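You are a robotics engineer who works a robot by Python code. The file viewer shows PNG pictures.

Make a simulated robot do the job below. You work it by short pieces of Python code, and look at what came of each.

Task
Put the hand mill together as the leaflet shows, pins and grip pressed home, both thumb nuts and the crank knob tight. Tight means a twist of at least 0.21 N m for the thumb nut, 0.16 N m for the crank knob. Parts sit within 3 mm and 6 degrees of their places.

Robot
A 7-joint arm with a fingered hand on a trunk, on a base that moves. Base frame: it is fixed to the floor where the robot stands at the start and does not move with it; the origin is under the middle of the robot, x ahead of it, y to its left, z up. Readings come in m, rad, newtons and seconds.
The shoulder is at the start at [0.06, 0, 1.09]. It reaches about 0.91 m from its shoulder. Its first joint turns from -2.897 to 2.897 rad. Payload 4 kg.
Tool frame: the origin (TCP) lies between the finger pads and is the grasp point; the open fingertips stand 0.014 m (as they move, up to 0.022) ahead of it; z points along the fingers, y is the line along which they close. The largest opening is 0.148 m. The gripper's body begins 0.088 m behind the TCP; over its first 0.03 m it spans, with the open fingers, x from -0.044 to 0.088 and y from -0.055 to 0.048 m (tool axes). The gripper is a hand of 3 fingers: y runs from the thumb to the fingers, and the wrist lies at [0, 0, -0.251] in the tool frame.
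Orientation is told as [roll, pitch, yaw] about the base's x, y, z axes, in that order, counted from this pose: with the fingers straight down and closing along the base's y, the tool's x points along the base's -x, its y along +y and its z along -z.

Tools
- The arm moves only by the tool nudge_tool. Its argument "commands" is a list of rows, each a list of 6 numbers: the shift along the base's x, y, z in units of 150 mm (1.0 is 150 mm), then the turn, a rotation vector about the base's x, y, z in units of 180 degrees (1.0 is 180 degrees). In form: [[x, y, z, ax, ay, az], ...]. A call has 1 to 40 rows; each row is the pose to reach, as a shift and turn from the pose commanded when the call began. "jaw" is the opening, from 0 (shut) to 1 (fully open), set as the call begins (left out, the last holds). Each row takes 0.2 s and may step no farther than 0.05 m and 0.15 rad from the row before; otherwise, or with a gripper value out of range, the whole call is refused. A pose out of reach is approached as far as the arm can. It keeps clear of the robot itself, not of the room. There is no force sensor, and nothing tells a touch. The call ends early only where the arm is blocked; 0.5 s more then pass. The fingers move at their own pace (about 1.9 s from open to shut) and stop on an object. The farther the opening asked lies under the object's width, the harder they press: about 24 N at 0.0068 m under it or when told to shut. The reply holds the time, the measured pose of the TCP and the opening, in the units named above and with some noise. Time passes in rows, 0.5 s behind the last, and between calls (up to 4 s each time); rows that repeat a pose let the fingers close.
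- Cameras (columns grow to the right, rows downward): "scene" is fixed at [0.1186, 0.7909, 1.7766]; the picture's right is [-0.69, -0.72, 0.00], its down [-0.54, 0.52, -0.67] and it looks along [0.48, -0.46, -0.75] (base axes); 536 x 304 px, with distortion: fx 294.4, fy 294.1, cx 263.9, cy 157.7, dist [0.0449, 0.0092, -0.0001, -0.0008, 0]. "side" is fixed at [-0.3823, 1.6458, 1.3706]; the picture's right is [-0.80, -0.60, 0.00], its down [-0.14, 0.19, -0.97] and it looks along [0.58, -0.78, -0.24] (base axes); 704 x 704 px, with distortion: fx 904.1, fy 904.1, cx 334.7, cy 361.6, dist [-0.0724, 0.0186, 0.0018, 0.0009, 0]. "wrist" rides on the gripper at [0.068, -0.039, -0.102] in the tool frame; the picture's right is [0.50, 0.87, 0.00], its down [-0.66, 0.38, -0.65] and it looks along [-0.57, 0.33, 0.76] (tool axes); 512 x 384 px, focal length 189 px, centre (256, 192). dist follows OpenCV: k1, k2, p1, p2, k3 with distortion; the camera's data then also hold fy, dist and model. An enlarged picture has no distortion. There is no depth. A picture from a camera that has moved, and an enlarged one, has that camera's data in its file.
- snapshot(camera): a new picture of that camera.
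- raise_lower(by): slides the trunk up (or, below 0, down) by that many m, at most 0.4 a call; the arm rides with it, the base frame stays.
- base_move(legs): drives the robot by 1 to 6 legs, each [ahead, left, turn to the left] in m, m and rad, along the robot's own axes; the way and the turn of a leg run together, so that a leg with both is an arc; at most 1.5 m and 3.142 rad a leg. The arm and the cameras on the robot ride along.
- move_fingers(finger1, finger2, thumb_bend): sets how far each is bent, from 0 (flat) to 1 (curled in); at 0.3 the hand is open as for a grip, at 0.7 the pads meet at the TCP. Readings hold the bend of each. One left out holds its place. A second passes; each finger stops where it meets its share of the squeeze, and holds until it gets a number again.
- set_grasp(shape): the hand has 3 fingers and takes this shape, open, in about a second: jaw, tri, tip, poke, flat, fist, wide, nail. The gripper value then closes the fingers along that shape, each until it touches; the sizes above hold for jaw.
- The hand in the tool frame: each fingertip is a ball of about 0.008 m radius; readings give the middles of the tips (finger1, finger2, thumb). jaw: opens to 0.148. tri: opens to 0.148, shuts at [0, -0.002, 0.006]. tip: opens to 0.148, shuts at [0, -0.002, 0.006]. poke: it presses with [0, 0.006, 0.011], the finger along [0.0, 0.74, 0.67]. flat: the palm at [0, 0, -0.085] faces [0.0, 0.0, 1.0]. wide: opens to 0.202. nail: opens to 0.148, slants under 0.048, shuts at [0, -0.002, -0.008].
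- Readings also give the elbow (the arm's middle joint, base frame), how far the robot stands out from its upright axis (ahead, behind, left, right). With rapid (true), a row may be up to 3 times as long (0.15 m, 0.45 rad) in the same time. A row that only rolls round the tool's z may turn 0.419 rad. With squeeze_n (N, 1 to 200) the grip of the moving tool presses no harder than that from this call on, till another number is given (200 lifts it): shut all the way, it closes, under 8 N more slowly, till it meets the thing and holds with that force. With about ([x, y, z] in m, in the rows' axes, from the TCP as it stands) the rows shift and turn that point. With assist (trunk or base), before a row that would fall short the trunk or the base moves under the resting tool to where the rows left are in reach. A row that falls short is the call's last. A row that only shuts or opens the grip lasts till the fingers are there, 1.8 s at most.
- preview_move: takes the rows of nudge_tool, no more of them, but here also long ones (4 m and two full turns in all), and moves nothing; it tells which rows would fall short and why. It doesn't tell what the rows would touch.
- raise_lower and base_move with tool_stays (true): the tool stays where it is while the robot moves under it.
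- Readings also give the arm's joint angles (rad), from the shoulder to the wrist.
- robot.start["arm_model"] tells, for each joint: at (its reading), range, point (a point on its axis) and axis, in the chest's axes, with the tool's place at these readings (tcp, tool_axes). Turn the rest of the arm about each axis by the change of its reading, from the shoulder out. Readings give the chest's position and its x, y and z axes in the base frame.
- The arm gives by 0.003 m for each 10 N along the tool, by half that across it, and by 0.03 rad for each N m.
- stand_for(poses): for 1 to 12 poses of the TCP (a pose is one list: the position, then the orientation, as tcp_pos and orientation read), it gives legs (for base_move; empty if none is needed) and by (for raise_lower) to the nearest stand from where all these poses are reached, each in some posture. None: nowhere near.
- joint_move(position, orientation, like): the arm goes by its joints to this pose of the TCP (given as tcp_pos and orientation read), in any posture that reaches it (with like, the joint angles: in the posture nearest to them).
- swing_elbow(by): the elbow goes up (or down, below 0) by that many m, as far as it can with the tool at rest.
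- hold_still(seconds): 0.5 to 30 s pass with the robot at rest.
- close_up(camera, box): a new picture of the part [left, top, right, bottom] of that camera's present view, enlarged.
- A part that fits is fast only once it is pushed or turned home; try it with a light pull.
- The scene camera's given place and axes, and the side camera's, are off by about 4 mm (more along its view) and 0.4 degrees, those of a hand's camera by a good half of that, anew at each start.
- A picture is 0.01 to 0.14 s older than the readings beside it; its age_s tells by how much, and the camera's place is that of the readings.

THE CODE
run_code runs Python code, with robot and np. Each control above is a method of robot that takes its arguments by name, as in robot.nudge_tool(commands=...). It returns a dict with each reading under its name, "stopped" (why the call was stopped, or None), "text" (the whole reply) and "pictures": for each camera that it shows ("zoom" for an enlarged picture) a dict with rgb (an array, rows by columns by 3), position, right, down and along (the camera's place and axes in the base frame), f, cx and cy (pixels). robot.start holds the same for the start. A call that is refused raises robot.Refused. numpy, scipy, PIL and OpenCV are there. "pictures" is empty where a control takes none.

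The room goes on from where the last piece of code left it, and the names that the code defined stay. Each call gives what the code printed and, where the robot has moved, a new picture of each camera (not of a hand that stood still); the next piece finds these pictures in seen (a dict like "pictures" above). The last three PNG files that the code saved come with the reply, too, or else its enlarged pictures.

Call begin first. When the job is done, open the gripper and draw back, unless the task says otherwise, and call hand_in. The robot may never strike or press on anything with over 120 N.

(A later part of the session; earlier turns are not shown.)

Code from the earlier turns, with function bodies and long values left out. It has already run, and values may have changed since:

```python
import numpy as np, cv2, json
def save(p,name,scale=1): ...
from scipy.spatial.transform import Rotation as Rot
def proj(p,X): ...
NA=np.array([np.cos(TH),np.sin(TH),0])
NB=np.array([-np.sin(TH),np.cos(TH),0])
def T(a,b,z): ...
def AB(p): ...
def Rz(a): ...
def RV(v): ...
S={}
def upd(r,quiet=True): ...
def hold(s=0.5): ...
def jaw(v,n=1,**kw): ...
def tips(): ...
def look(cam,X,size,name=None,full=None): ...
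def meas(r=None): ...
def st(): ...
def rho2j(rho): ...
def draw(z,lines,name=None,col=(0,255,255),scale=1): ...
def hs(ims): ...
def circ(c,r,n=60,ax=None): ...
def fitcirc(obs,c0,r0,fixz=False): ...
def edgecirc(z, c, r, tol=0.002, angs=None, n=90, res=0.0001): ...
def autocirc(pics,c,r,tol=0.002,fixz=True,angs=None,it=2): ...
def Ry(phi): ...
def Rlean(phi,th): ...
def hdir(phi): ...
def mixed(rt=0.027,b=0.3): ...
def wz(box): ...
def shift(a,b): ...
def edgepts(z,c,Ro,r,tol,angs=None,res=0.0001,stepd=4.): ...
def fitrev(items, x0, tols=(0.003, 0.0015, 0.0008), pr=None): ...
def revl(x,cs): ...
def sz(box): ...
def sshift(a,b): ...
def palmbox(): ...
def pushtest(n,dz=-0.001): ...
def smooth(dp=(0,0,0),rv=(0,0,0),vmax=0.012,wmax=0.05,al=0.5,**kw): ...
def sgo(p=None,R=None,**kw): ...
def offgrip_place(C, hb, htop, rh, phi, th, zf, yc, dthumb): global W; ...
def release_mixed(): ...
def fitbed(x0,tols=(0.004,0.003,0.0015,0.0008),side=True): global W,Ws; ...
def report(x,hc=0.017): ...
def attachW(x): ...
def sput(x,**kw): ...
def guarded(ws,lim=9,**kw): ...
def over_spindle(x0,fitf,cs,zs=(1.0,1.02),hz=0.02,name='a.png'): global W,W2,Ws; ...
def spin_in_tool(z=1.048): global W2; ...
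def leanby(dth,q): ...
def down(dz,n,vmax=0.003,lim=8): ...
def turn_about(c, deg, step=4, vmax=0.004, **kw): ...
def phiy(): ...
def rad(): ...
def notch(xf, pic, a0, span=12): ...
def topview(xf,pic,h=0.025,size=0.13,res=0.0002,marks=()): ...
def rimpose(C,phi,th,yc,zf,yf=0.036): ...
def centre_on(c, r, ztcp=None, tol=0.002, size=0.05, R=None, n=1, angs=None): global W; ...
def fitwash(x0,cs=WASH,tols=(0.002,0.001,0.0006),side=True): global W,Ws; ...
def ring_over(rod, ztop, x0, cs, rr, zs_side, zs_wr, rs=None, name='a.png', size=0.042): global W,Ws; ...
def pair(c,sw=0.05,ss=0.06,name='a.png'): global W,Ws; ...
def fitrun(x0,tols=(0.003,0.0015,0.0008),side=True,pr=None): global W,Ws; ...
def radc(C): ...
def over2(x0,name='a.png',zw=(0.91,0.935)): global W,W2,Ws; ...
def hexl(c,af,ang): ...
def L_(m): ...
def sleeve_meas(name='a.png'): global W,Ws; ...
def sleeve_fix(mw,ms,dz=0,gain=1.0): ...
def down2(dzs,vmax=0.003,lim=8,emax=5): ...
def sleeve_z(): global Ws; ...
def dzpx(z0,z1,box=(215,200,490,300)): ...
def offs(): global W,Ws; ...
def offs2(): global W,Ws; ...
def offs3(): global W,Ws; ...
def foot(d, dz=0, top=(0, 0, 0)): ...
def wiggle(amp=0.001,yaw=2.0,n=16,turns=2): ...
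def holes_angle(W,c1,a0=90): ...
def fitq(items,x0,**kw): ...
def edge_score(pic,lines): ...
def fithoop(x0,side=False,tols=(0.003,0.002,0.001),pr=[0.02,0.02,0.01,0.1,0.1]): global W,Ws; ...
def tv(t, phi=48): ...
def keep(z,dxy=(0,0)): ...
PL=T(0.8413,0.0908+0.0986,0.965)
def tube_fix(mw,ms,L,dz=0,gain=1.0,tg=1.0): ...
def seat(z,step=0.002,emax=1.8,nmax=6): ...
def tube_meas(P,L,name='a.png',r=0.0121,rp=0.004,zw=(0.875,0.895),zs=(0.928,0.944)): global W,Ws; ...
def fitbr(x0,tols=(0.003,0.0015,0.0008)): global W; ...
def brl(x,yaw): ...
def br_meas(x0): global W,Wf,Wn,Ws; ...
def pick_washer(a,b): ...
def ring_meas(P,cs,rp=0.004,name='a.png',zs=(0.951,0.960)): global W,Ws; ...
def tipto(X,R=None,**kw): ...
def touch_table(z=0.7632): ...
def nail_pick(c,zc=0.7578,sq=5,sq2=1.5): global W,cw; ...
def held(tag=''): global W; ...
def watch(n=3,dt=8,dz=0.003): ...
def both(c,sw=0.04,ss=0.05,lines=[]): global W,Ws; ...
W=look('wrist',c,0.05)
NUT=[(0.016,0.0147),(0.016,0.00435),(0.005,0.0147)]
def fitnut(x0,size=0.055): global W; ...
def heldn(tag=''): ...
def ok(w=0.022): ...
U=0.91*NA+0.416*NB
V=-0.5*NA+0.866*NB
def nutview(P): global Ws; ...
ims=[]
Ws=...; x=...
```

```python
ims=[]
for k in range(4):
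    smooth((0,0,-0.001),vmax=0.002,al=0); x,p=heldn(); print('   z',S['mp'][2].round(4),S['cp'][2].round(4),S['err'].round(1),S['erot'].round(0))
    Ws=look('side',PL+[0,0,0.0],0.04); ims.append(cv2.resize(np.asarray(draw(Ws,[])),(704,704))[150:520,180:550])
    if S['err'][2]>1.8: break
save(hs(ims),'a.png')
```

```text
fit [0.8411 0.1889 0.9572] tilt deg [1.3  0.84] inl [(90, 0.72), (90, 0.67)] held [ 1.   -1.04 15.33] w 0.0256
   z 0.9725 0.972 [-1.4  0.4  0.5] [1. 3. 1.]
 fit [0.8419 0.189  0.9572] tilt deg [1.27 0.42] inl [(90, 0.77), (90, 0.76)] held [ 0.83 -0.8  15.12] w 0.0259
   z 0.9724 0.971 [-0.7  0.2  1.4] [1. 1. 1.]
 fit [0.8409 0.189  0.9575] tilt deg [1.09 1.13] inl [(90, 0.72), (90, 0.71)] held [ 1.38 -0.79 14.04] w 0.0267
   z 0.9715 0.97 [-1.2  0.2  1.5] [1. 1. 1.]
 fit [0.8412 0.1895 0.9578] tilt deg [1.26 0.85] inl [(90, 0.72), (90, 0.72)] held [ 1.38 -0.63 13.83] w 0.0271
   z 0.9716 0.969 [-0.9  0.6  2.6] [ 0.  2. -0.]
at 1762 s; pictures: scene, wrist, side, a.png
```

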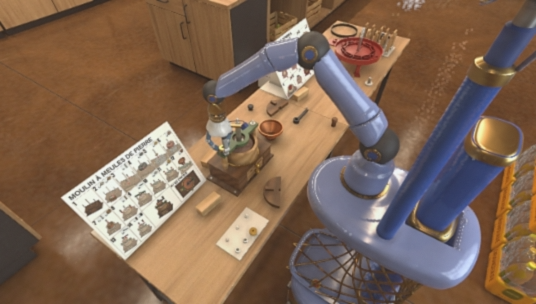

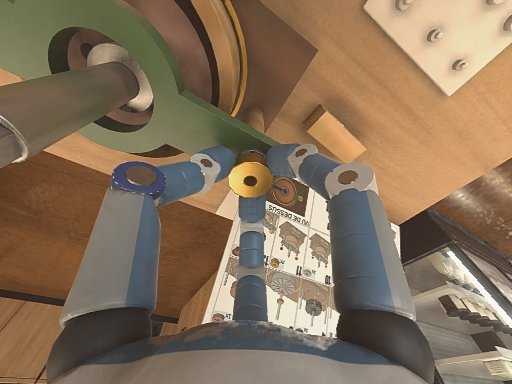

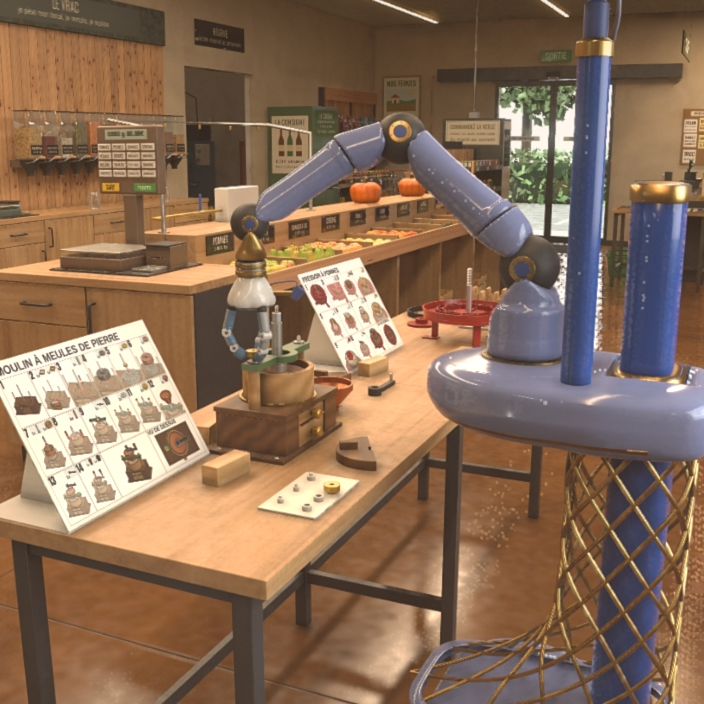

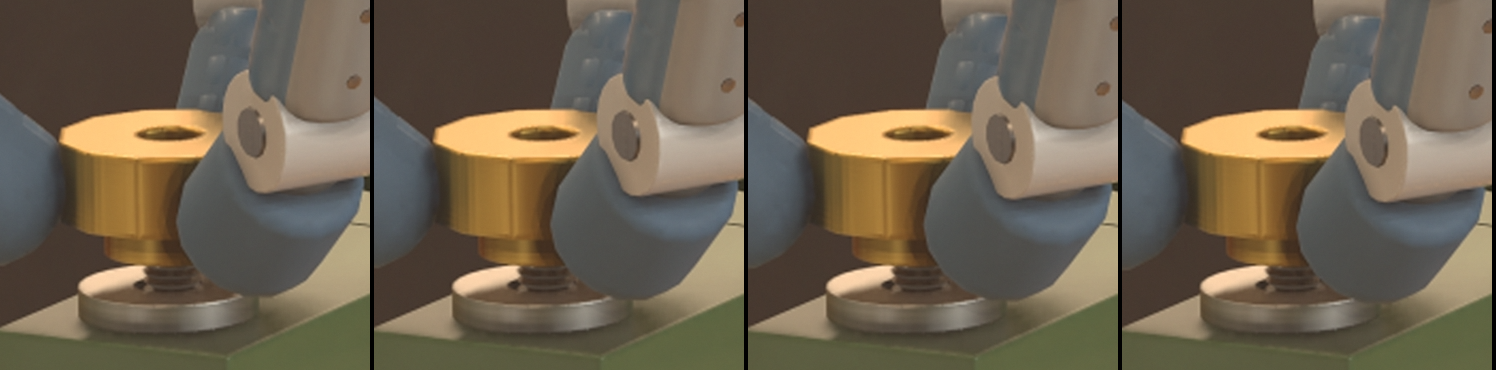

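```python
def roll(deg,dz=0,step=10,**kw):
    n=int(max(1,np.ceil(abs(deg)/step))); a=np.radians(deg)
    rows=[[0.,0.,float(dz*i/n/0.15),0.,0.,float(a*i/n/np.pi)] for i in range(1,n+1)]
    r=upd(robot.nudge_tool(commands=rows,**kw)); S['cp']=S['cp']+[0,0,dz]; S['cR']=Rz(a)@S['cR']
    p,R=meas(r); S['mp'],S['mR']=p,R; S['err']=AB(p-S['cp'])*1000; S['erot']=AB(Rot.from_matrix(R@S['cR'].T).as_rotvec())*1000
    if r['stopped']: print('STOPPED',r['stopped'])
    return r
def sidecrop(P,dz=0.0): 
    global Ws
    Ws=look('side',P+[0,0,dz],0.04); return cv2.resize(np.asarray(draw(Ws,[])),(704,704))[150:520,180:550]
smooth((0,0,0.001),al=0); ims=[]
for k in range(4):
    r=roll(-52,-0.0002,step=8); x,p=heldn(); print('   z',S['mp'][2].round(4),S['cp'][2].round(4),S['err'].round(1),S['erot'].round(0),S['joint angles'][6],tips()[:,:2].ravel())
    ims.append(sidecrop(PL))
    if r['stopped'] or abs(S['erot'][2])>15: break
save(hs(ims),'a.png')
```

```text
fit [0.8444 0.1871 0.955 ] tilt deg [-0.5  -1.69] inl [(90, 0.81), (90, 0.56)] held [-1.57 -0.1  16.82] w 0.0267
   z 0.9718 0.9698 [ 0.1 -1.2  2. ] [1. 4. 1.] -0.267 [ 0.0177  0.0095 -0.0175  0.01    0.0004 -0.021 ]
 fit [0.8424 0.1875 0.9559] tilt deg [-0.56 -0.18] inl [(90, 0.8), (90, 0.88)] held [-0.88 -0.9  15.05] w 0.0267
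   z 0.9709 0.9696 [-0.  -1.4  1.3] [-3.  2.  4.] 0.522 [ 0.0177  0.0095 -0.0178  0.0093 -0.0003 -0.0204]
 fit [0.8415 0.1891 0.9572] tilt deg [2.04 0.08] inl [(90, 0.7), (90, 1.0)] held [-0.43 -1.29 14.12] w 0.0265
   z 0.9714 0.9694 [-1.1 -1.4  2. ] [-3. -1.  2.] 1.326 [ 0.0163  0.0088 -0.0185  0.0094  0.0001 -0.0195]
 fit [0.841  0.1887 0.9569] tilt deg [-0.03 -0.02] inl [(90, 0.83), (90, 0.98)] held [-0.44 -0.04 14.17] w 0.0263
   z 0.971 0.9692 [-2.  -1.1  1.8] [-4.  4.  4.] 2.114 [ 0.0173  0.0098 -0.0179  0.0117  0.0001 -0.0195]
at 1770 s; pictures: scene, wrist, side, a.png
```

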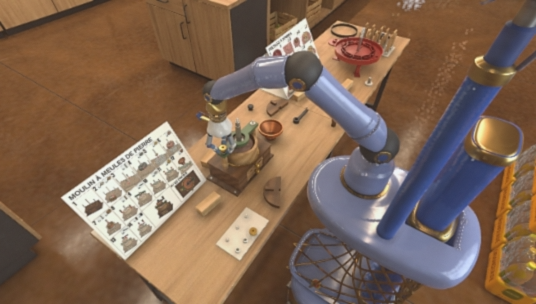

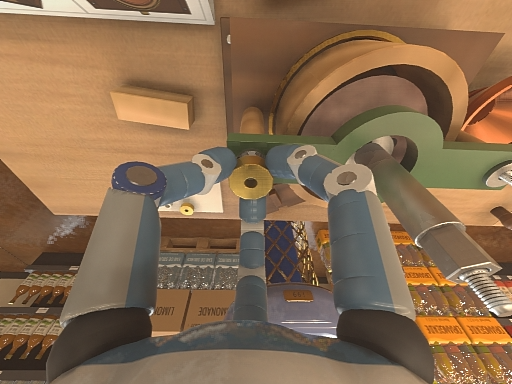

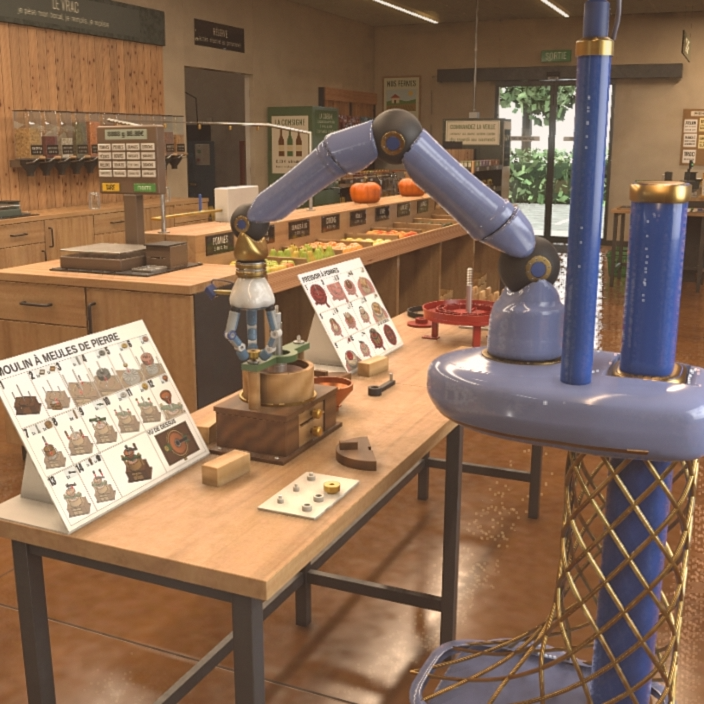

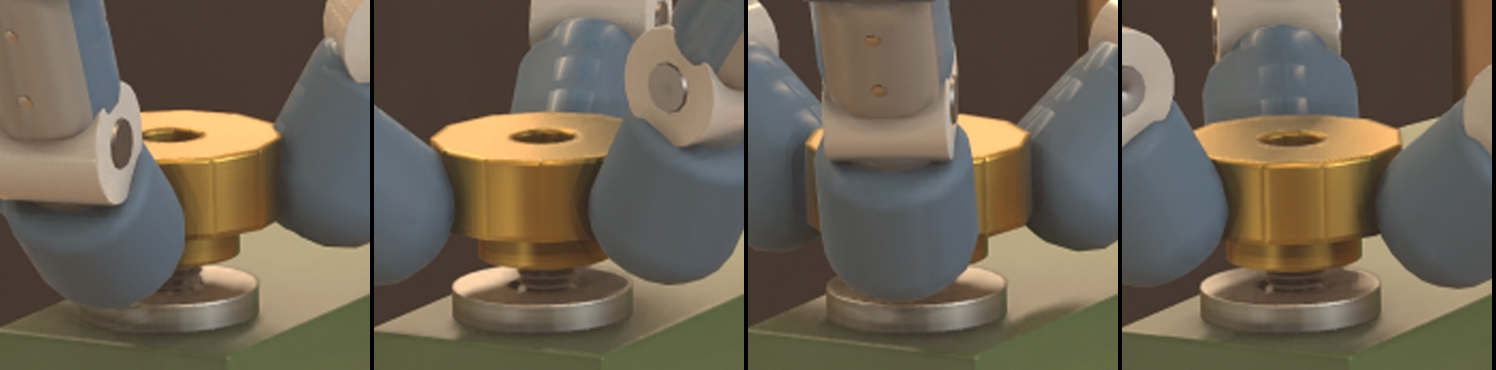

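```python
smooth((0,0,0.0015),al=0); jaw(rho2j(0.029),squeeze_n=200); hold(); st()
roll(230,0,step=20); st()
Ws=look('side',T(0.8413,0.14,1.04),0.16,'b.png')
```

```text
t 1772.2 ab [0.8418 0.1878 0.9723] err [-1.7 -1.7  1.6] [-1.  2.  3.] yaw 2.656 w 0.0418 q [-0.536, 0.723, -0.391, 1.524, 0.314, 0.955, 2.114]
t 1775.3 ab [0.8432 0.1886 0.9715] err [-0.3 -0.9  0.8] [-0.  2.  4.] yaw 0.388 w 0.0418 q [0.08, 0.75, 0.525, 1.529, -0.424, 0.979, -1.386]
at 1775 s; pictures: scene, wrist, side, b.png
```

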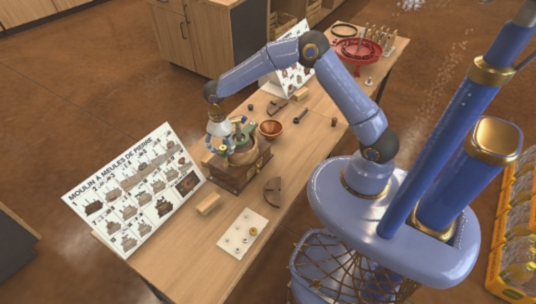

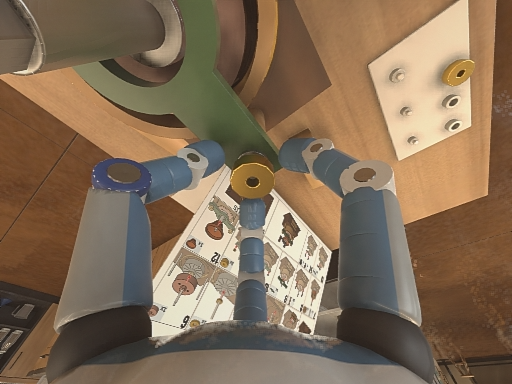

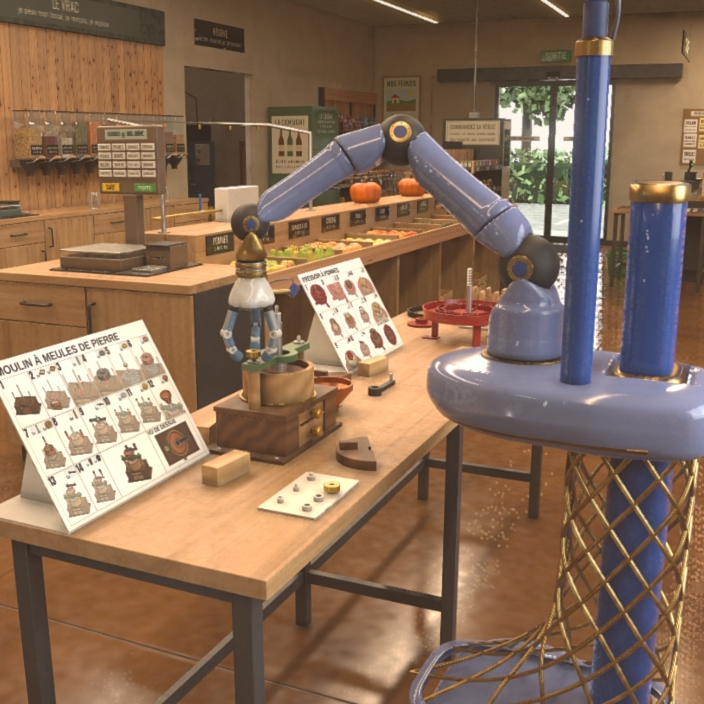

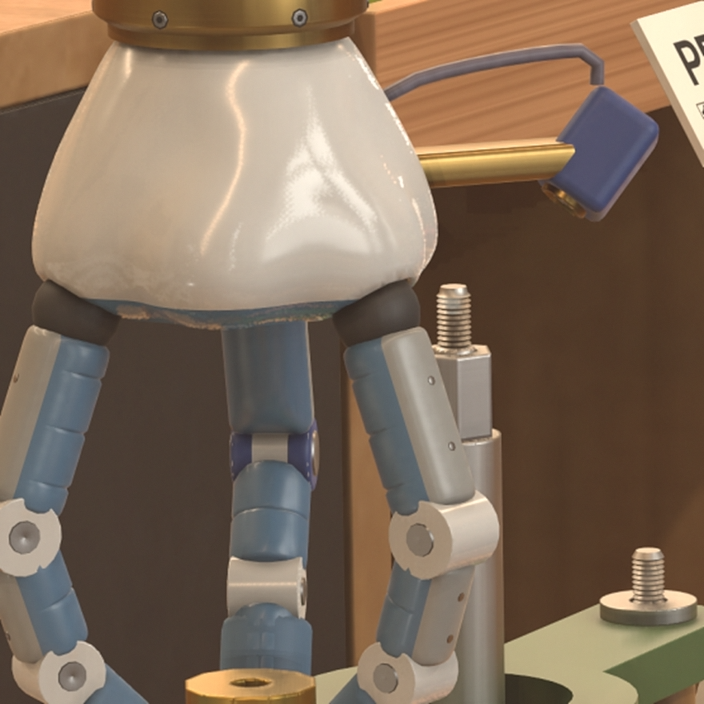

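```python
def nutphase(P,ztop,r=0.0147,N=12,size=0.055):
    # azimuth (table frame, deg) of a vertex mod 360/N, and the same relative to the hand's y
    global W
    c=np.r_[P[:2],ztop]; W=look('wrist',c,size); c_,r_,q_=autocirc([W],c,r,tol=0.0015)
    t=np.linspace(0,2*np.pi,360,endpoint=False); rr=np.arange(r_-0.0012,r_+0.0012,0.00005); Uv=np.cos(t)[:,None]*NA+np.sin(t)[:,None]*NB
    X=c_+rr[None,:,None]*Uv[:,None,:]; uv=proj(W,X.reshape(-1,3)).reshape(len(t),len(rr),2).astype(np.float32)
    im=cv2.remap(np.asarray(W['rgb']).astype(np.float32),uv[...,0],uv[...,1],cv2.INTER_LINEAR)
    from scipy.ndimage import gaussian_filter1d as gf
    g=np.linalg.norm(gf(im,2,axis=1,order=1),axis=2); g=np.minimum(g/np.maximum(g.max(1,keepdims=True),1.0),1)
    best=[]
    for ph in np.arange(0,360/N,0.25):
        u=np.radians((np.degrees(t)-ph)%(360/N)-180/N); sc=0
        for ap in np.arange(r_-0.0008,r_+0.0005,0.0001):
            i=np.clip(np.round((ap/np.cos(u)-rr[0])/0.00005).astype(int),0,len(rr)-1); sc=max(sc,g[np.arange(360),i].mean())
        best.append(sc)
    ph=np.argmax(best)*0.25; y=AB(W['mR'][:,1]); py=np.degrees(np.arctan2(y[1],y[0]))
    return ph,round((ph-py)%(360/N),1),c_,round(max(best)-np.median(best),2)
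def nutz(P):
    # gap between collar and washer, by the nut's top in the side view
    return sidecrop(P)
def stroke(P,zt,deg=300,parts=3,sq=8,pitch=0.00125,lim=9):
    jaw(0,squeeze_n=sq); hold(); ph0=nutphase(P,zt); e0=S['erot'][2]; print('grip',S['grip_width'],ph0[:2],ph0[3],S['err'].round(1),S['erot'].round(0)); out=[]
    for k in range(parts):
        r=roll(-deg/parts,-pitch*deg/parts/360,step=12); zt-=pitch*deg/parts/360; ph=nutphase(P,zt)
        print('  ',round(phiy()),'z',S['mp'][2].round(4),S['err'].round(1),S['erot'].round(0),'q7',S['joint angles'][6],'phase',ph[:2],ph[3]); out.append(sidecrop(P))
        if r['stopped'] or abs(S['erot'][2]-e0)>lim or abs((ph[1]-ph0[1]+15)%30-15)>5: print('RESISTS'); break
    return zt,out
def back(deg=300):
    jaw(rho2j(0.029),squeeze_n=200); roll(deg,0,step=22)
roll(70,0,step=20); st(); zt=0.9728; ph=nutphase(PL,zt); print(ph,AB(ph[2]),AB(S['mp']))
zt,ims=stroke(PL,zt); save(hs(ims),'a.png')
```

```text
t 1776.4 ab [0.8432 0.1891 0.9699] err [-0.3 -0.5 -0.8] [-5.  0.  6.] yaw 1.612 w 0.0418 q [0.229, 0.838, 0.782, 1.525, -0.649, 1.056, -2.459]
(np.float64(15.75), np.float64(13.4), array([0.7824, 0.3633, 0.9728]), np.float32(0.15)) [0.8419 0.188  0.9728] [0.8432 0.1891 0.9699]
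grip 0.0236 (np.float64(15.75), np.float64(13.7)) 0.2 [-0.3 -0.5 -0.8] [-5.  0.  6.]
   82 z 0.971 [-0.9 -1.3  0.6] [-1.  3. -3.] q7 -0.916 phase (np.float64(6.75), np.float64(14.9)) 0.25
   -18 z 0.9704 [-1.3 -0.6  0.4] [-1. -0. -5.] q7 0.599 phase (np.float64(26.25), np.float64(14.5)) 0.13
RESISTS
at 1783 s; pictures: scene, wrist, side, a.png
```

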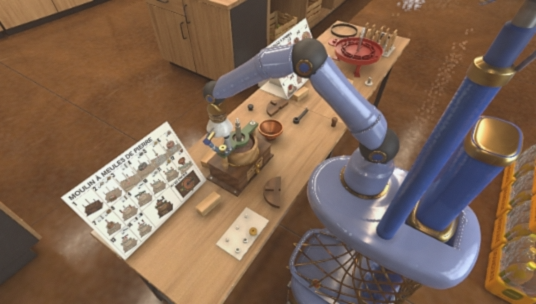

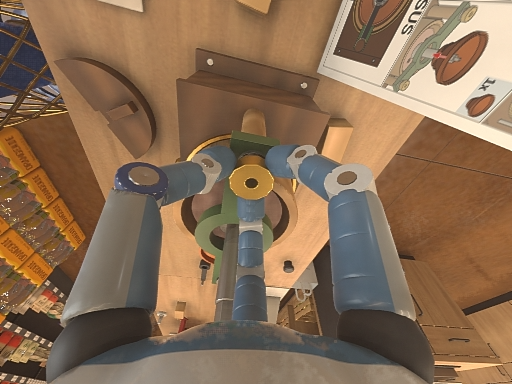

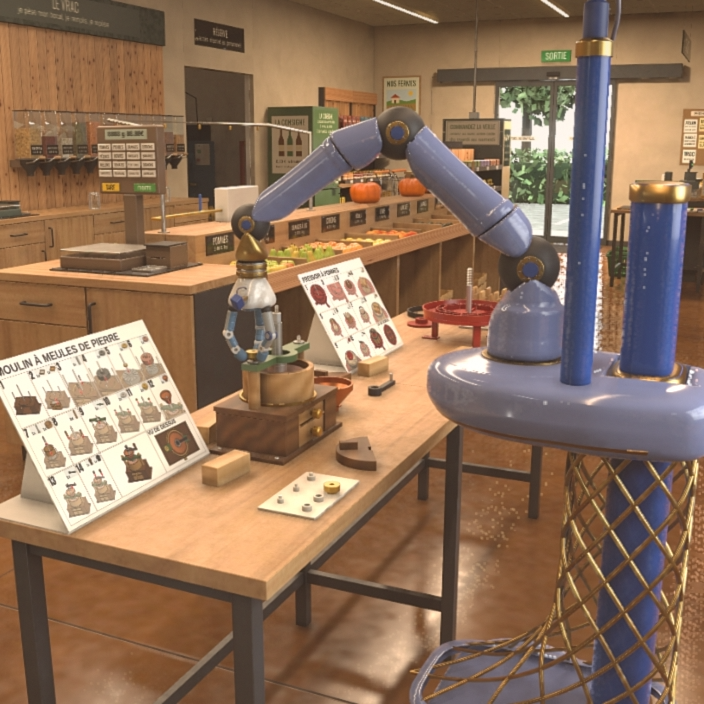

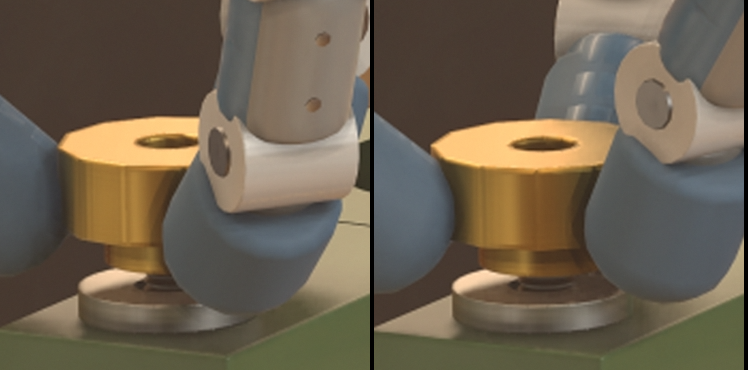

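```python
def stroke(P,zt,deg=300,parts=3,sq=8,pitch=0.00125,lim=14,grip=True):
    if grip: jaw(0,squeeze_n=sq); hold()
    ph0=nutphase(P,zt); print('grip',S['grip_width'],ph0[0],ph0[1],ph0[3],S['err'].round(1),S['erot'].round(0)); out=[]
    for k in range(parts):
        r=roll(-deg/parts,-pitch*deg/parts/360,step=12); zt-=pitch*deg/parts/360; ph=nutphase(P,zt)
        print('  ',round(phiy()),'z',S['mp'][2].round(4),S['err'].round(1),S['erot'].round(0),'q7',S['joint angles'][6],'phase',ph[0],ph[1],ph[3],'w',S['grip_width']); out.append(sidecrop(P))
        if r['stopped'] or S['erot'][2]>lim or abs((ph[1]-ph0[1]+15)%30-15)>5: print('RESISTS'); break
    return zt,out
smooth(-0.0007*NA-0.0006*NB,al=0)
zt,ims=stroke(PL,zt,100,1,grip=False)
back(300); smooth((0,0,0.0005),al=0); st(); zt,i2=stroke(PL,zt); save(hs(ims+i2),'a.png'); print(zt)
```

```text
grip 0.0232 26.0 14.2 0.18 [-0.6  0.1  0.5] [-1.  1. -3.]
   -118 z 0.9705 [0.3 0.6 0.8] [-1. -5. -4.] q7 2.112 phase 23.25 21.5 0.15 w 0.0235
RESISTS
t 1791.7 ab [0.8419 0.1895 0.9712] err [-1.   0.5  1. ] [-2.  0.  4.] yaw 1.609 w 0.0402 q [0.239, 0.84, 0.796, 1.529, -0.658, 1.058, -2.45]
grip 0.0241 22.25 20.1 0.23 [-1.   0.5  1. ] [-2.  0.  4.]
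   82 z 0.9704 [-0.  -0.6  0.6] [ 4. -1.  0.] q7 -0.927 phase 14.25 22.2 0.18 w 0.0251
   -18 z 0.9706 [-0.1 -0.7  1.1] [ 3.  2. -4.] q7 0.59 phase 3.25 21.5 0.17 w 0.0258
   -118 z 0.9703 [-1.5 -0.5  1.2] [ 0.  2. -6.] q7 2.107 phase 25.0 23.3 0.13 w 0.0257
0.9707166666666663
at 1800 s; pictures: scene, wrist, side, a.png
```

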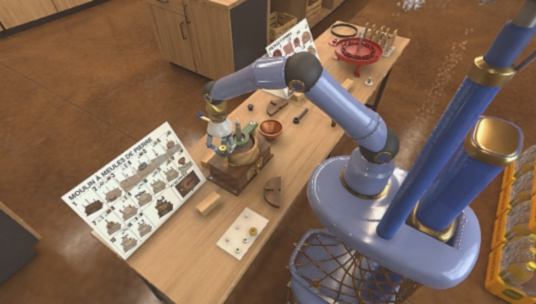

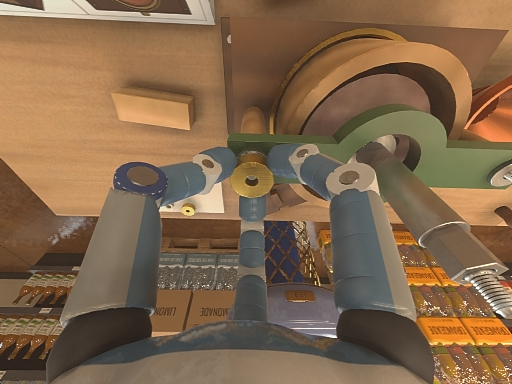

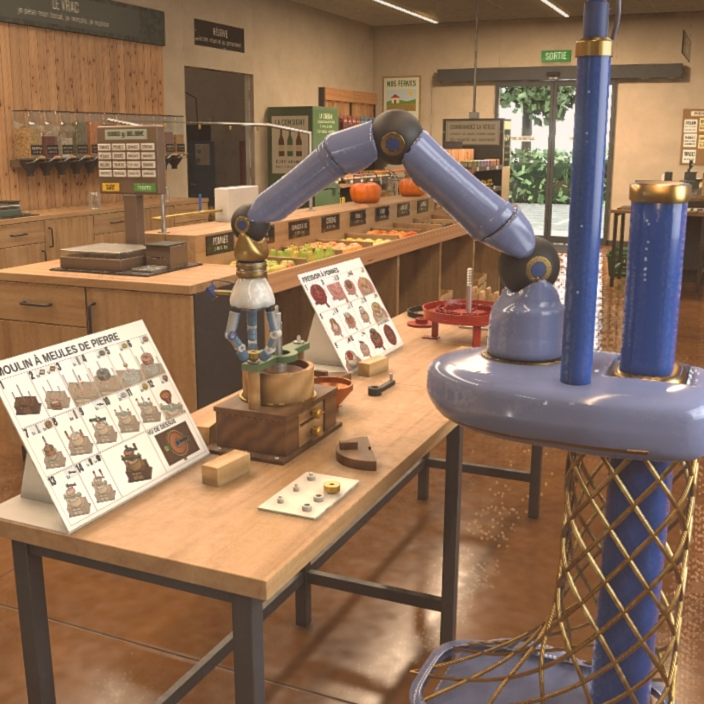

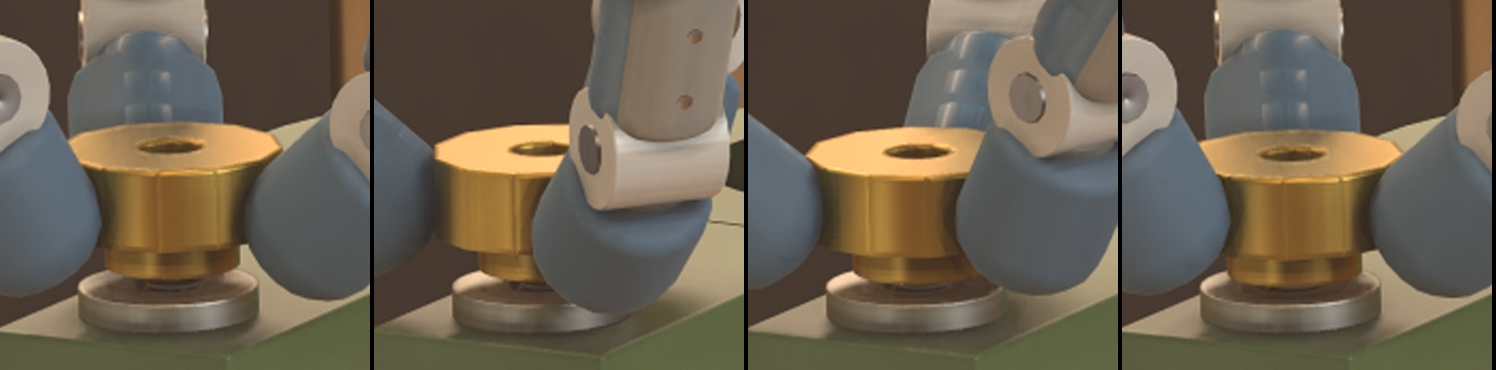

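```python
back(308); smooth((0,0,0.001),al=0); st(); zt,i2=stroke(PL,zt,308,6); save(hs(i2[-4:]),'a.png'); print(zt)
```

```text
t 1805.5 ab [0.8414 0.1885 0.9716] err [-1.4 -0.4  1.5] [-1. -2.  3.] yaw 1.748 w 0.043 q [0.253, 0.843, 0.817, 1.536, -0.677, 1.061, -2.578]
grip 0.0259 24.25 14.1 0.08 [-1.4 -0.4  1.5] [-1. -2.  3.]
   139 z 0.97 [-1.1  0.6  0.1] [1. 6. 2.] q7 -1.794 phase 4.0 15.2 0.08 w 0.0242
   87 z 0.9704 [-0.8  0.6  0.6] [0. 3. 1.] q7 -1.0 phase 14.25 16.9 0.15 w 0.0254
   36 z 0.9706 [0.  0.4 1. ] [-4. -0. -3.] q7 -0.218 phase 21.5 15.7 0.17 w 0.026
   -15 z 0.9712 [-0.3 -0.1  1.8] [-1.  0.  1.] q7 0.555 phase 1.0 16.3 0.15 w 0.0256
   -67 z 0.9707 [ 0.2 -0.4  1.5] [-0. -1. -3.] q7 1.333 phase 11.75 18.6 0.08 w 0.0256
   -118 z 0.9702 [-1.1 -1.4  1.1] [-3.  1.  2.] q7 2.108 phase 21.75 19.6 0.04 w 0.0259
RESISTS
0.9696472222222222
at 1816 s; pictures: scene, wrist, side, a.png
```

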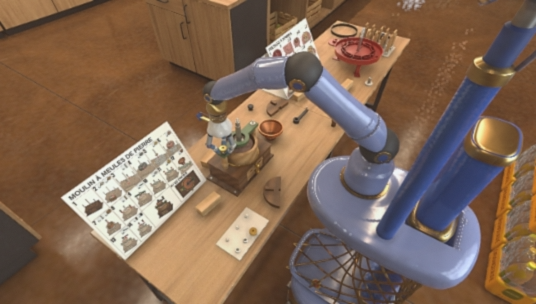

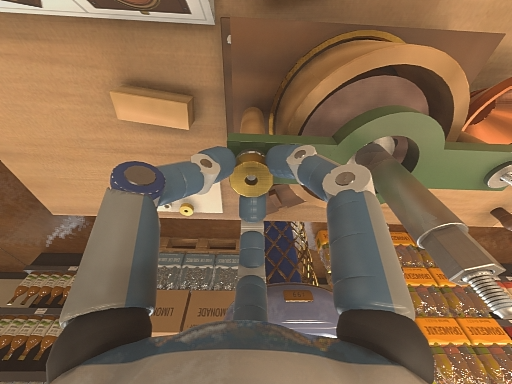

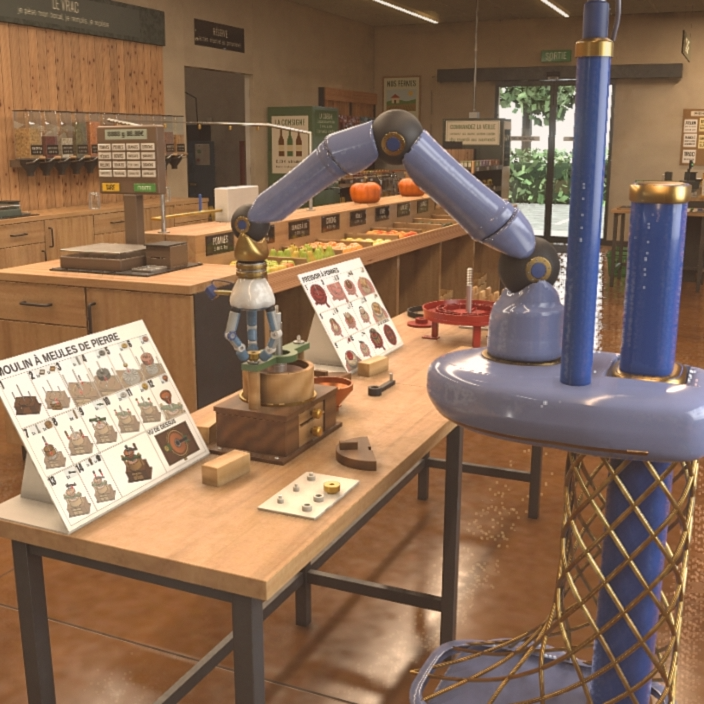

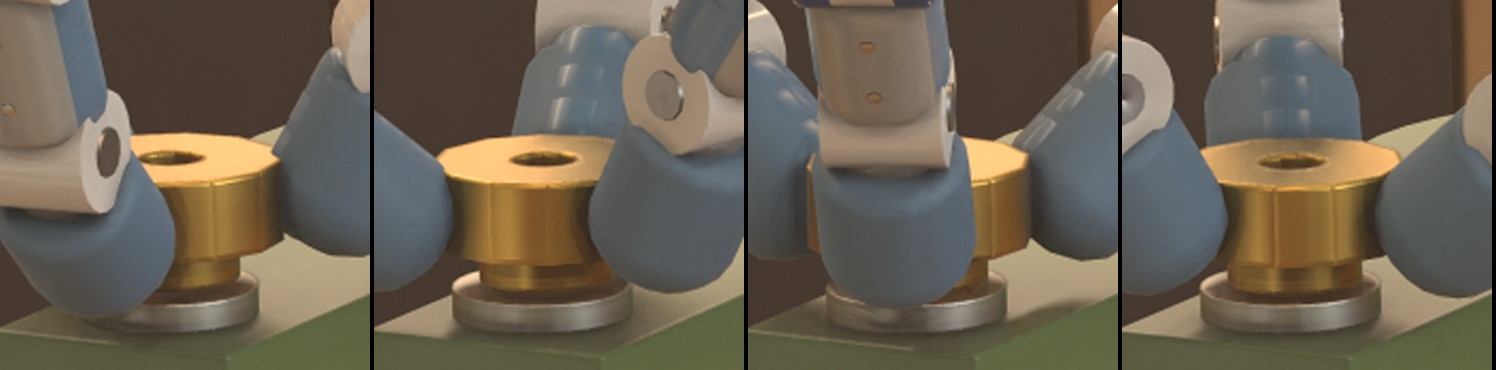

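```python
back(270); smooth((0,0,0.0007),al=0); st(); print(phiy())
base=[]
for k in range(12):
    roll(-10,0,step=5); base.append((round(phiy(),2),S['erot'][2].round(1),S['joint angles'][6]))
print(base)
roll(124,0,step=22); roll(-4,0,step=4); ph=nutphase(PL,0.9696); print(ph[:2],phiy()); st()
```

```text
t 1821.4 ab [0.8423 0.1894 0.9712] err [-0.5  0.4  1.5] [ 0. -0.  0.] yaw 1.083 w 0.0416 q [0.176, 0.798, 0.686, 1.531, -0.564, 1.019, -1.984]
152.0
[(np.float64(142.2), np.float64(2.9), -1.834), (np.float64(132.2), np.float64(3.8), -1.684), (np.float64(122.1), np.float64(1.4), -1.529), (np.float64(112.2), np.float64(3.0), -1.379), (np.float64(102.0), np.float64(-0.4), -1.225), (np.float64(91.8), np.float64(-3.2), -1.072), (np.float64(82.1), np.float64(1.7), -0.925), (np.float64(72.0), np.float64(-0.2), -0.771), (np.float64(62.0), np.float64(-0.7), -0.62), (np.float64(52.2), np.float64(3.5), -0.471), (np.float64(42.1), np.float64(2.0), -0.318), (np.float64(32.1), np.float64(2.3), -0.169)]
(np.float64(20.25), np.float64(18.2)) 152.1
t 1833.3 ab [0.8419 0.1901 0.9719] err [-0.9  1.2  2.2] [-1. -0.  1.] yaw 1.083 w 0.0416 q [0.185, 0.803, 0.702, 1.529, -0.574, 1.025, -1.977]
at 1833 s; pictures: scene, wrist, side, 4405_zoom.png
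```

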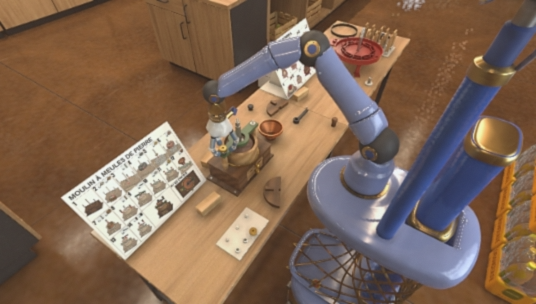

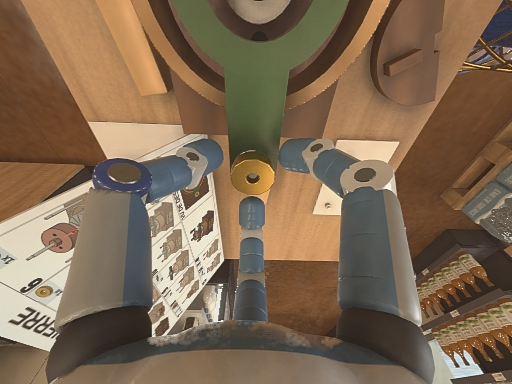

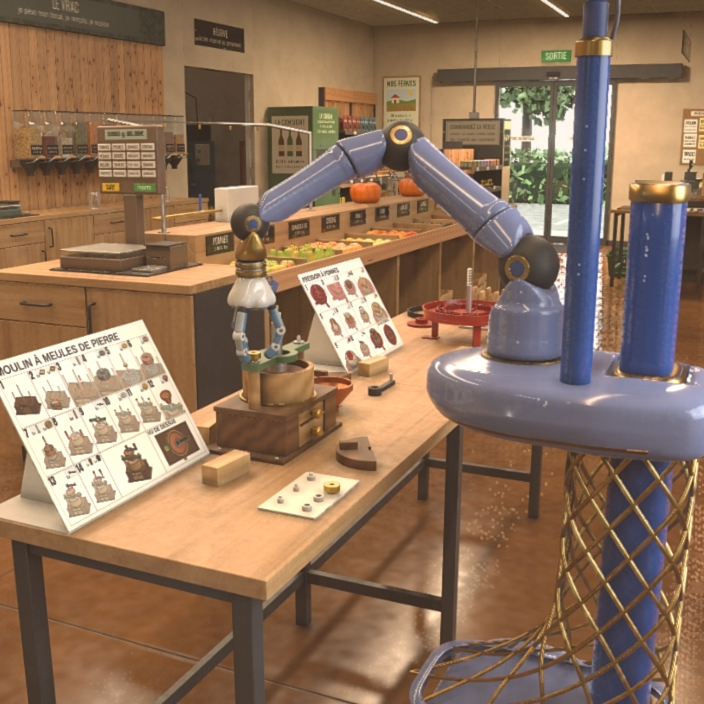

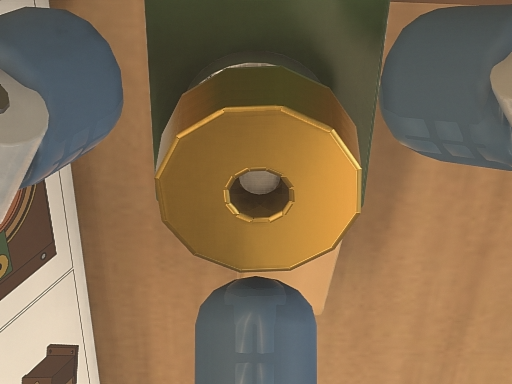

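```python
AM=robot.start['arm_model']; print({k:(v if k!='joints' else len(v)) for k,v in AM.items()} if isinstance(AM,dict) else AM)
smooth((0,0,-0.0015),al=0); jaw(0,squeeze_n=15); hold(); zt=0.9696
ph=nutphase(PL,zt); print('grip',S['grip_width'],ph[0],ph[1],S['err'].round(1),S['erot'].round(0)); last=ph[0]; tot=0; LOG=[]
def tstep(P,zt,d=10):
    global last,tot
    r=roll(-d,-0.00125*d/360,step=5); ph=nutphase(P,zt); dn=(last-ph[0]+8)%30-8; last=ph[0]; tot+=dn
    print(round(phiy(),1),'erot',S['erot'].round(1),'q7',S['joint angles'][6],'nut turned',dn,'tot',tot,'rel',ph[1],ph[3],'w',S['grip_width'],'err',S['err'].round(1)); LOG.append((S['cR'].copy(),list(S['joint angles']),S['erot'][2],dn)); return dn
for k in range(12):
    dn=tstep(PL,zt)
    if dn<5 or S['erot'][2]>12: break
save(hs([draw(W,[]),sidecrop(PL)]),'a.png')
```

```text
{'at': [-0.98035, -0.34819, -1.10602, 1.92824, -0.31573, 1.38405, -1.61076], 'range': [[-2.86234, 2.86234], [-1.46608, 2.05949], [-2.56563, 2.56563], [0.03491, 2.56563], [-2.86234, 2.86234], [-2.00713, 2.00713], [-3.00197, 3.00197]], 'point': [[0.06, 0.0, -0.1617], [0.06, 0.0, 0.0002], [0.0408, -0.0286, 0.0951], [0.0317, -0.1008, 0.3222], [0.1393, -0.1165, 0.3371], [0.3552, -0.1251, 0.2962], [0.3552, -0.1251, 0.2262]], 'axis': [[0.0, 0.0, -1.0], [-0.8306, 0.5568, 0.0], [-0.19, -0.2835, 0.94], [0.0955, 0.9475, 0.3051], [0.9818, -0.0392, -0.1856], [0.0398, 0.9992, -0.0001], [0.0001, -0.0001, -1.0]], 'slides': [False, False, False, False, False, False, False], 'tcp': [0.3553, -0.1251, 0.0456], 'tool_axes': [[-1.0, -0.0001, -0.0001], [-0.0001, 1.0, -0.0001], [0.0001, -0.0001, -1.0]]}
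grip 0.0239 18.75 16.7 [0.2 1.1 1.4] [ 0. -1.  3.]
141.9 erot [-1.2 -1.1 -1. ] q7 -1.822 nut turned 9.25 tot 9.25 rel 17.6 0.1 w 0.0239 err [0.3 0.3 0.8]
132.0 erot [-1.3 -4.  -0.5] q7 -1.669 nut turned 9.5 tot 18.75 rel 18.0 0.06 w 0.0239 err [0.9 0.4 0.8]
122.2 erot [ 0.4 -3.8  2.8] q7 -1.522 nut turned 7.75 tot 26.5 rel 20.1 0.09 w 0.0241 err [ 1.3 -0.2  1.2]
111.9 erot [ 0.1 -4.4 -1.4] q7 -1.367 nut turned 9.75 tot 36.25 rel 20.6 0.17 w 0.0241 err [ 0.9 -0.2  1.1]
102.3 erot [-2.4 -3.5  4.4] q7 -1.218 nut turned 10.0 tot 46.25 rel 20.2 0.11 w 0.0241 err [ 1.  -0.2  0.3]
92.0 erot [-0.3 -1.2  0.2] q7 -1.066 nut turned 9.75 tot 56.0 rel 20.7 0.09 w 0.024 err [ 1.1 -1.3  0.9]
82.2 erot [ 1.8 -0.6  3.6] q7 -0.92 nut turned 10.5 tot 66.5 rel 20.0 0.18 w 0.024 err [ 1.7 -1.   0.6]
72.1 erot [ 0.2 -0.8  1.3] q7 -0.764 nut turned 10.75 tot 77.25 rel 19.4 0.19 w 0.024 err [ 1.  -0.8  0.4]
62.4 erot [-5.9 -1.6  7.5] q7 -0.616 nut turned 9.0 tot 86.25 rel 20.1 0.15 w 0.024 err [ 1.  -0.9  0.7]
52.2 erot [ 2.6 -1.9  3.2] q7 -0.466 nut turned 10.0 tot 96.25 rel 20.3 0.17 w 0.0238 err [ 0.  -2.5  1.1]
42.0 erot [-2.   0.7 -0.9] q7 -0.307 nut turned 8.75 tot 105.0 rel 21.8 0.14 w 0.0239 err [-0.5 -2.6  0.4]
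32.1 erot [-2.7 -3.2  2.3] q7 -0.159 nut turned 10.25 tot 115.25 rel 21.4 0.18 w 0.0239 err [-0.8 -2.3  0.2]
at 1845 s; pictures: scene, wrist, side, a.png
```

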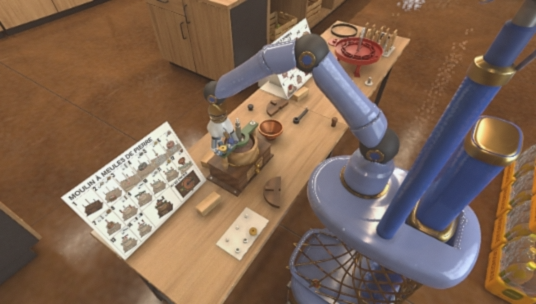

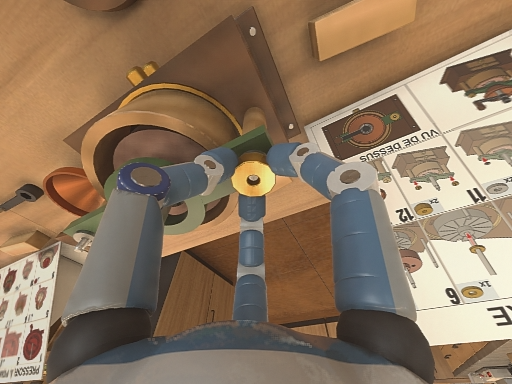

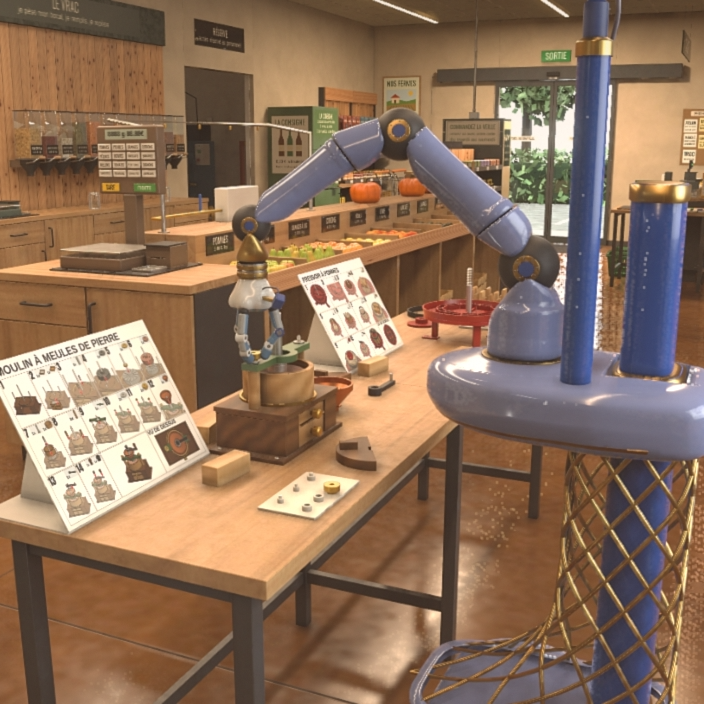

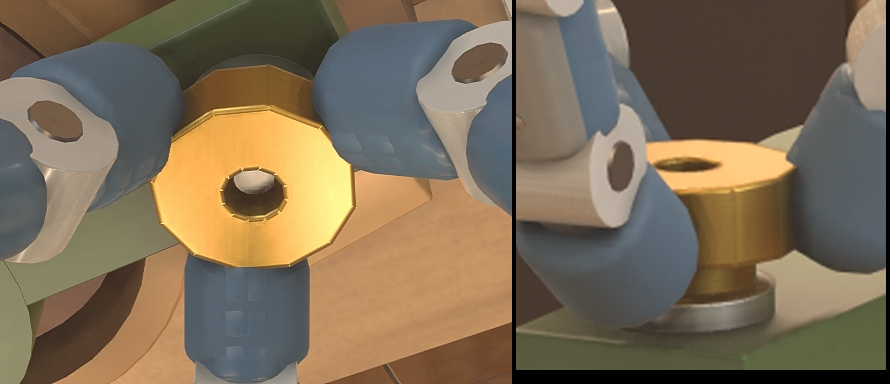

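```python
def fk(q):
    R=np.eye(3); p=np.zeros(3)
    for qi,q0,pt,ax in zip(q,AM['at'],AM['point'],AM['axis']):
        ax=np.array(ax)/np.linalg.norm(ax); Ri=RV(ax*(qi-q0)); pt=np.array(pt); p=p+R@(pt-Ri@pt); R=R@Ri
    return p+R@np.array(AM['tcp']),R@np.array(AM['tool_axes']).T
def fkyaw(cR,q): return Rot.from_matrix(fk(q)[1]@cR.T).as_rotvec()[2]*1000
print([round(fkyaw(l[0],l[1]),1) for l in LOG])
for k in range(14):
    dn=tstep(PL,zt); print('    fk',round(fkyaw(*LOG[-1][:2]),1))
    if dn<6 or S['erot'][2]>12: break
save(hs([draw(W,[]),sidecrop(PL)]),'a.png')
```

```text
[np.float64(-220.6), np.float64(-221.4), np.float64(-217.7), np.float64(-221.8), np.float64(-215.6), np.float64(-218.9), np.float64(-216.7), np.float64(-218.4), np.float64(-212.2), np.float64(-218.4), np.float64(-222.9), np.float64(-219.5)]
22.0 erot [-2.   3.2  0. ] q7 -0.01 nut turned 11.0 tot 126.25 rel 20.5 0.21 w 0.0238 err [-1.2 -2.4 -0.7]
    fk -221.2
12.2 erot [-3.3  5.5  3. ] q7 0.141 nut turned 10.0 tot 136.25 rel 20.3 0.23 w 0.0238 err [-1.5 -1.9  0.8]
    fk -217.5
1.9 erot [-2.   4.1 -1. ] q7 0.295 nut turned 9.75 tot 146.0 rel 20.8 0.2 w 0.0238 err [-0.6 -1.9  0.8]
    fk -220.3
-7.9 erot [-2.4  5.6  2. ] q7 0.443 nut turned 10.5 tot 156.5 rel 20.1 0.15 w 0.0238 err [-1.9 -1.6  0.7]
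    fk -218.2
-18.1 erot [-2.4  6.7 -1.3] q7 0.595 nut turned 10.5 tot 167.0 rel 19.8 0.12 w 0.0238 err [-2.7 -2.4  1.1]
    fk -220.7
-27.6 erot [0.3 5.  6.8] q7 0.74 nut turned 10.5 tot 177.5 rel 18.9 0.09 w 0.0238 err [-2.6 -1.3  1.2]
    fk -214.3
-37.7 erot [-6.9  4.8  4.7] q7 0.899 nut turned 8.5 tot 186.0 rel 20.5 0.08 w 0.0244 err [-3.1 -1.   1.4]
    fk -217.1
-47.9 erot [-1.5  2.8  1.4] q7 1.047 nut turned 9.75 tot 195.75 rel 20.9 0.14 w 0.0244 err [-2.1 -0.4  1.1]
    fk -218.7
-57.8 erot [-5.1  3.1  4.2] q7 1.199 nut turned 10.5 tot 206.25 rel 20.3 0.07 w 0.0244 err [-2.8 -0.3  1.2]
    fk -216.9
-67.8 erot [3.7 2.1 3.5] q7 1.346 nut turned 8.25 tot 214.5 rel 22.0 0.11 w 0.0239 err [-2.2  0.1  0.9]
    fk -216.7
-77.9 erot [2.5 1.7 2.5] q7 1.497 nut turned 8.25 tot 222.75 rel 23.9 0.06 w 0.0239 err [-2.3  0.1  1. ]
    fk -215.8
-88.0 erot [4.1 1.4 0.1] q7 1.653 nut turned 12.75 tot 235.5 rel 21.2 0.08 w 0.0235 err [-2.4  1.8  1.4]
    fk -220.5
-98.0 erot [-0.1  6.3 -0.8] q7 1.805 nut turned 8.25 tot 243.75 rel 23.0 0.07 w 0.0241 err [-2.1  1.6  1.1]
    fk -220.6
-108.0 erot [ 1.6  7.2 -0.5] q7 1.957 nut turned 9.75 tot 253.5 rel 23.3 0.09 w 0.024 err [-1.7  1.6  1.7]
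    fk -221.2
at 1856 s; pictures: scene, wrist, side, a.png
```

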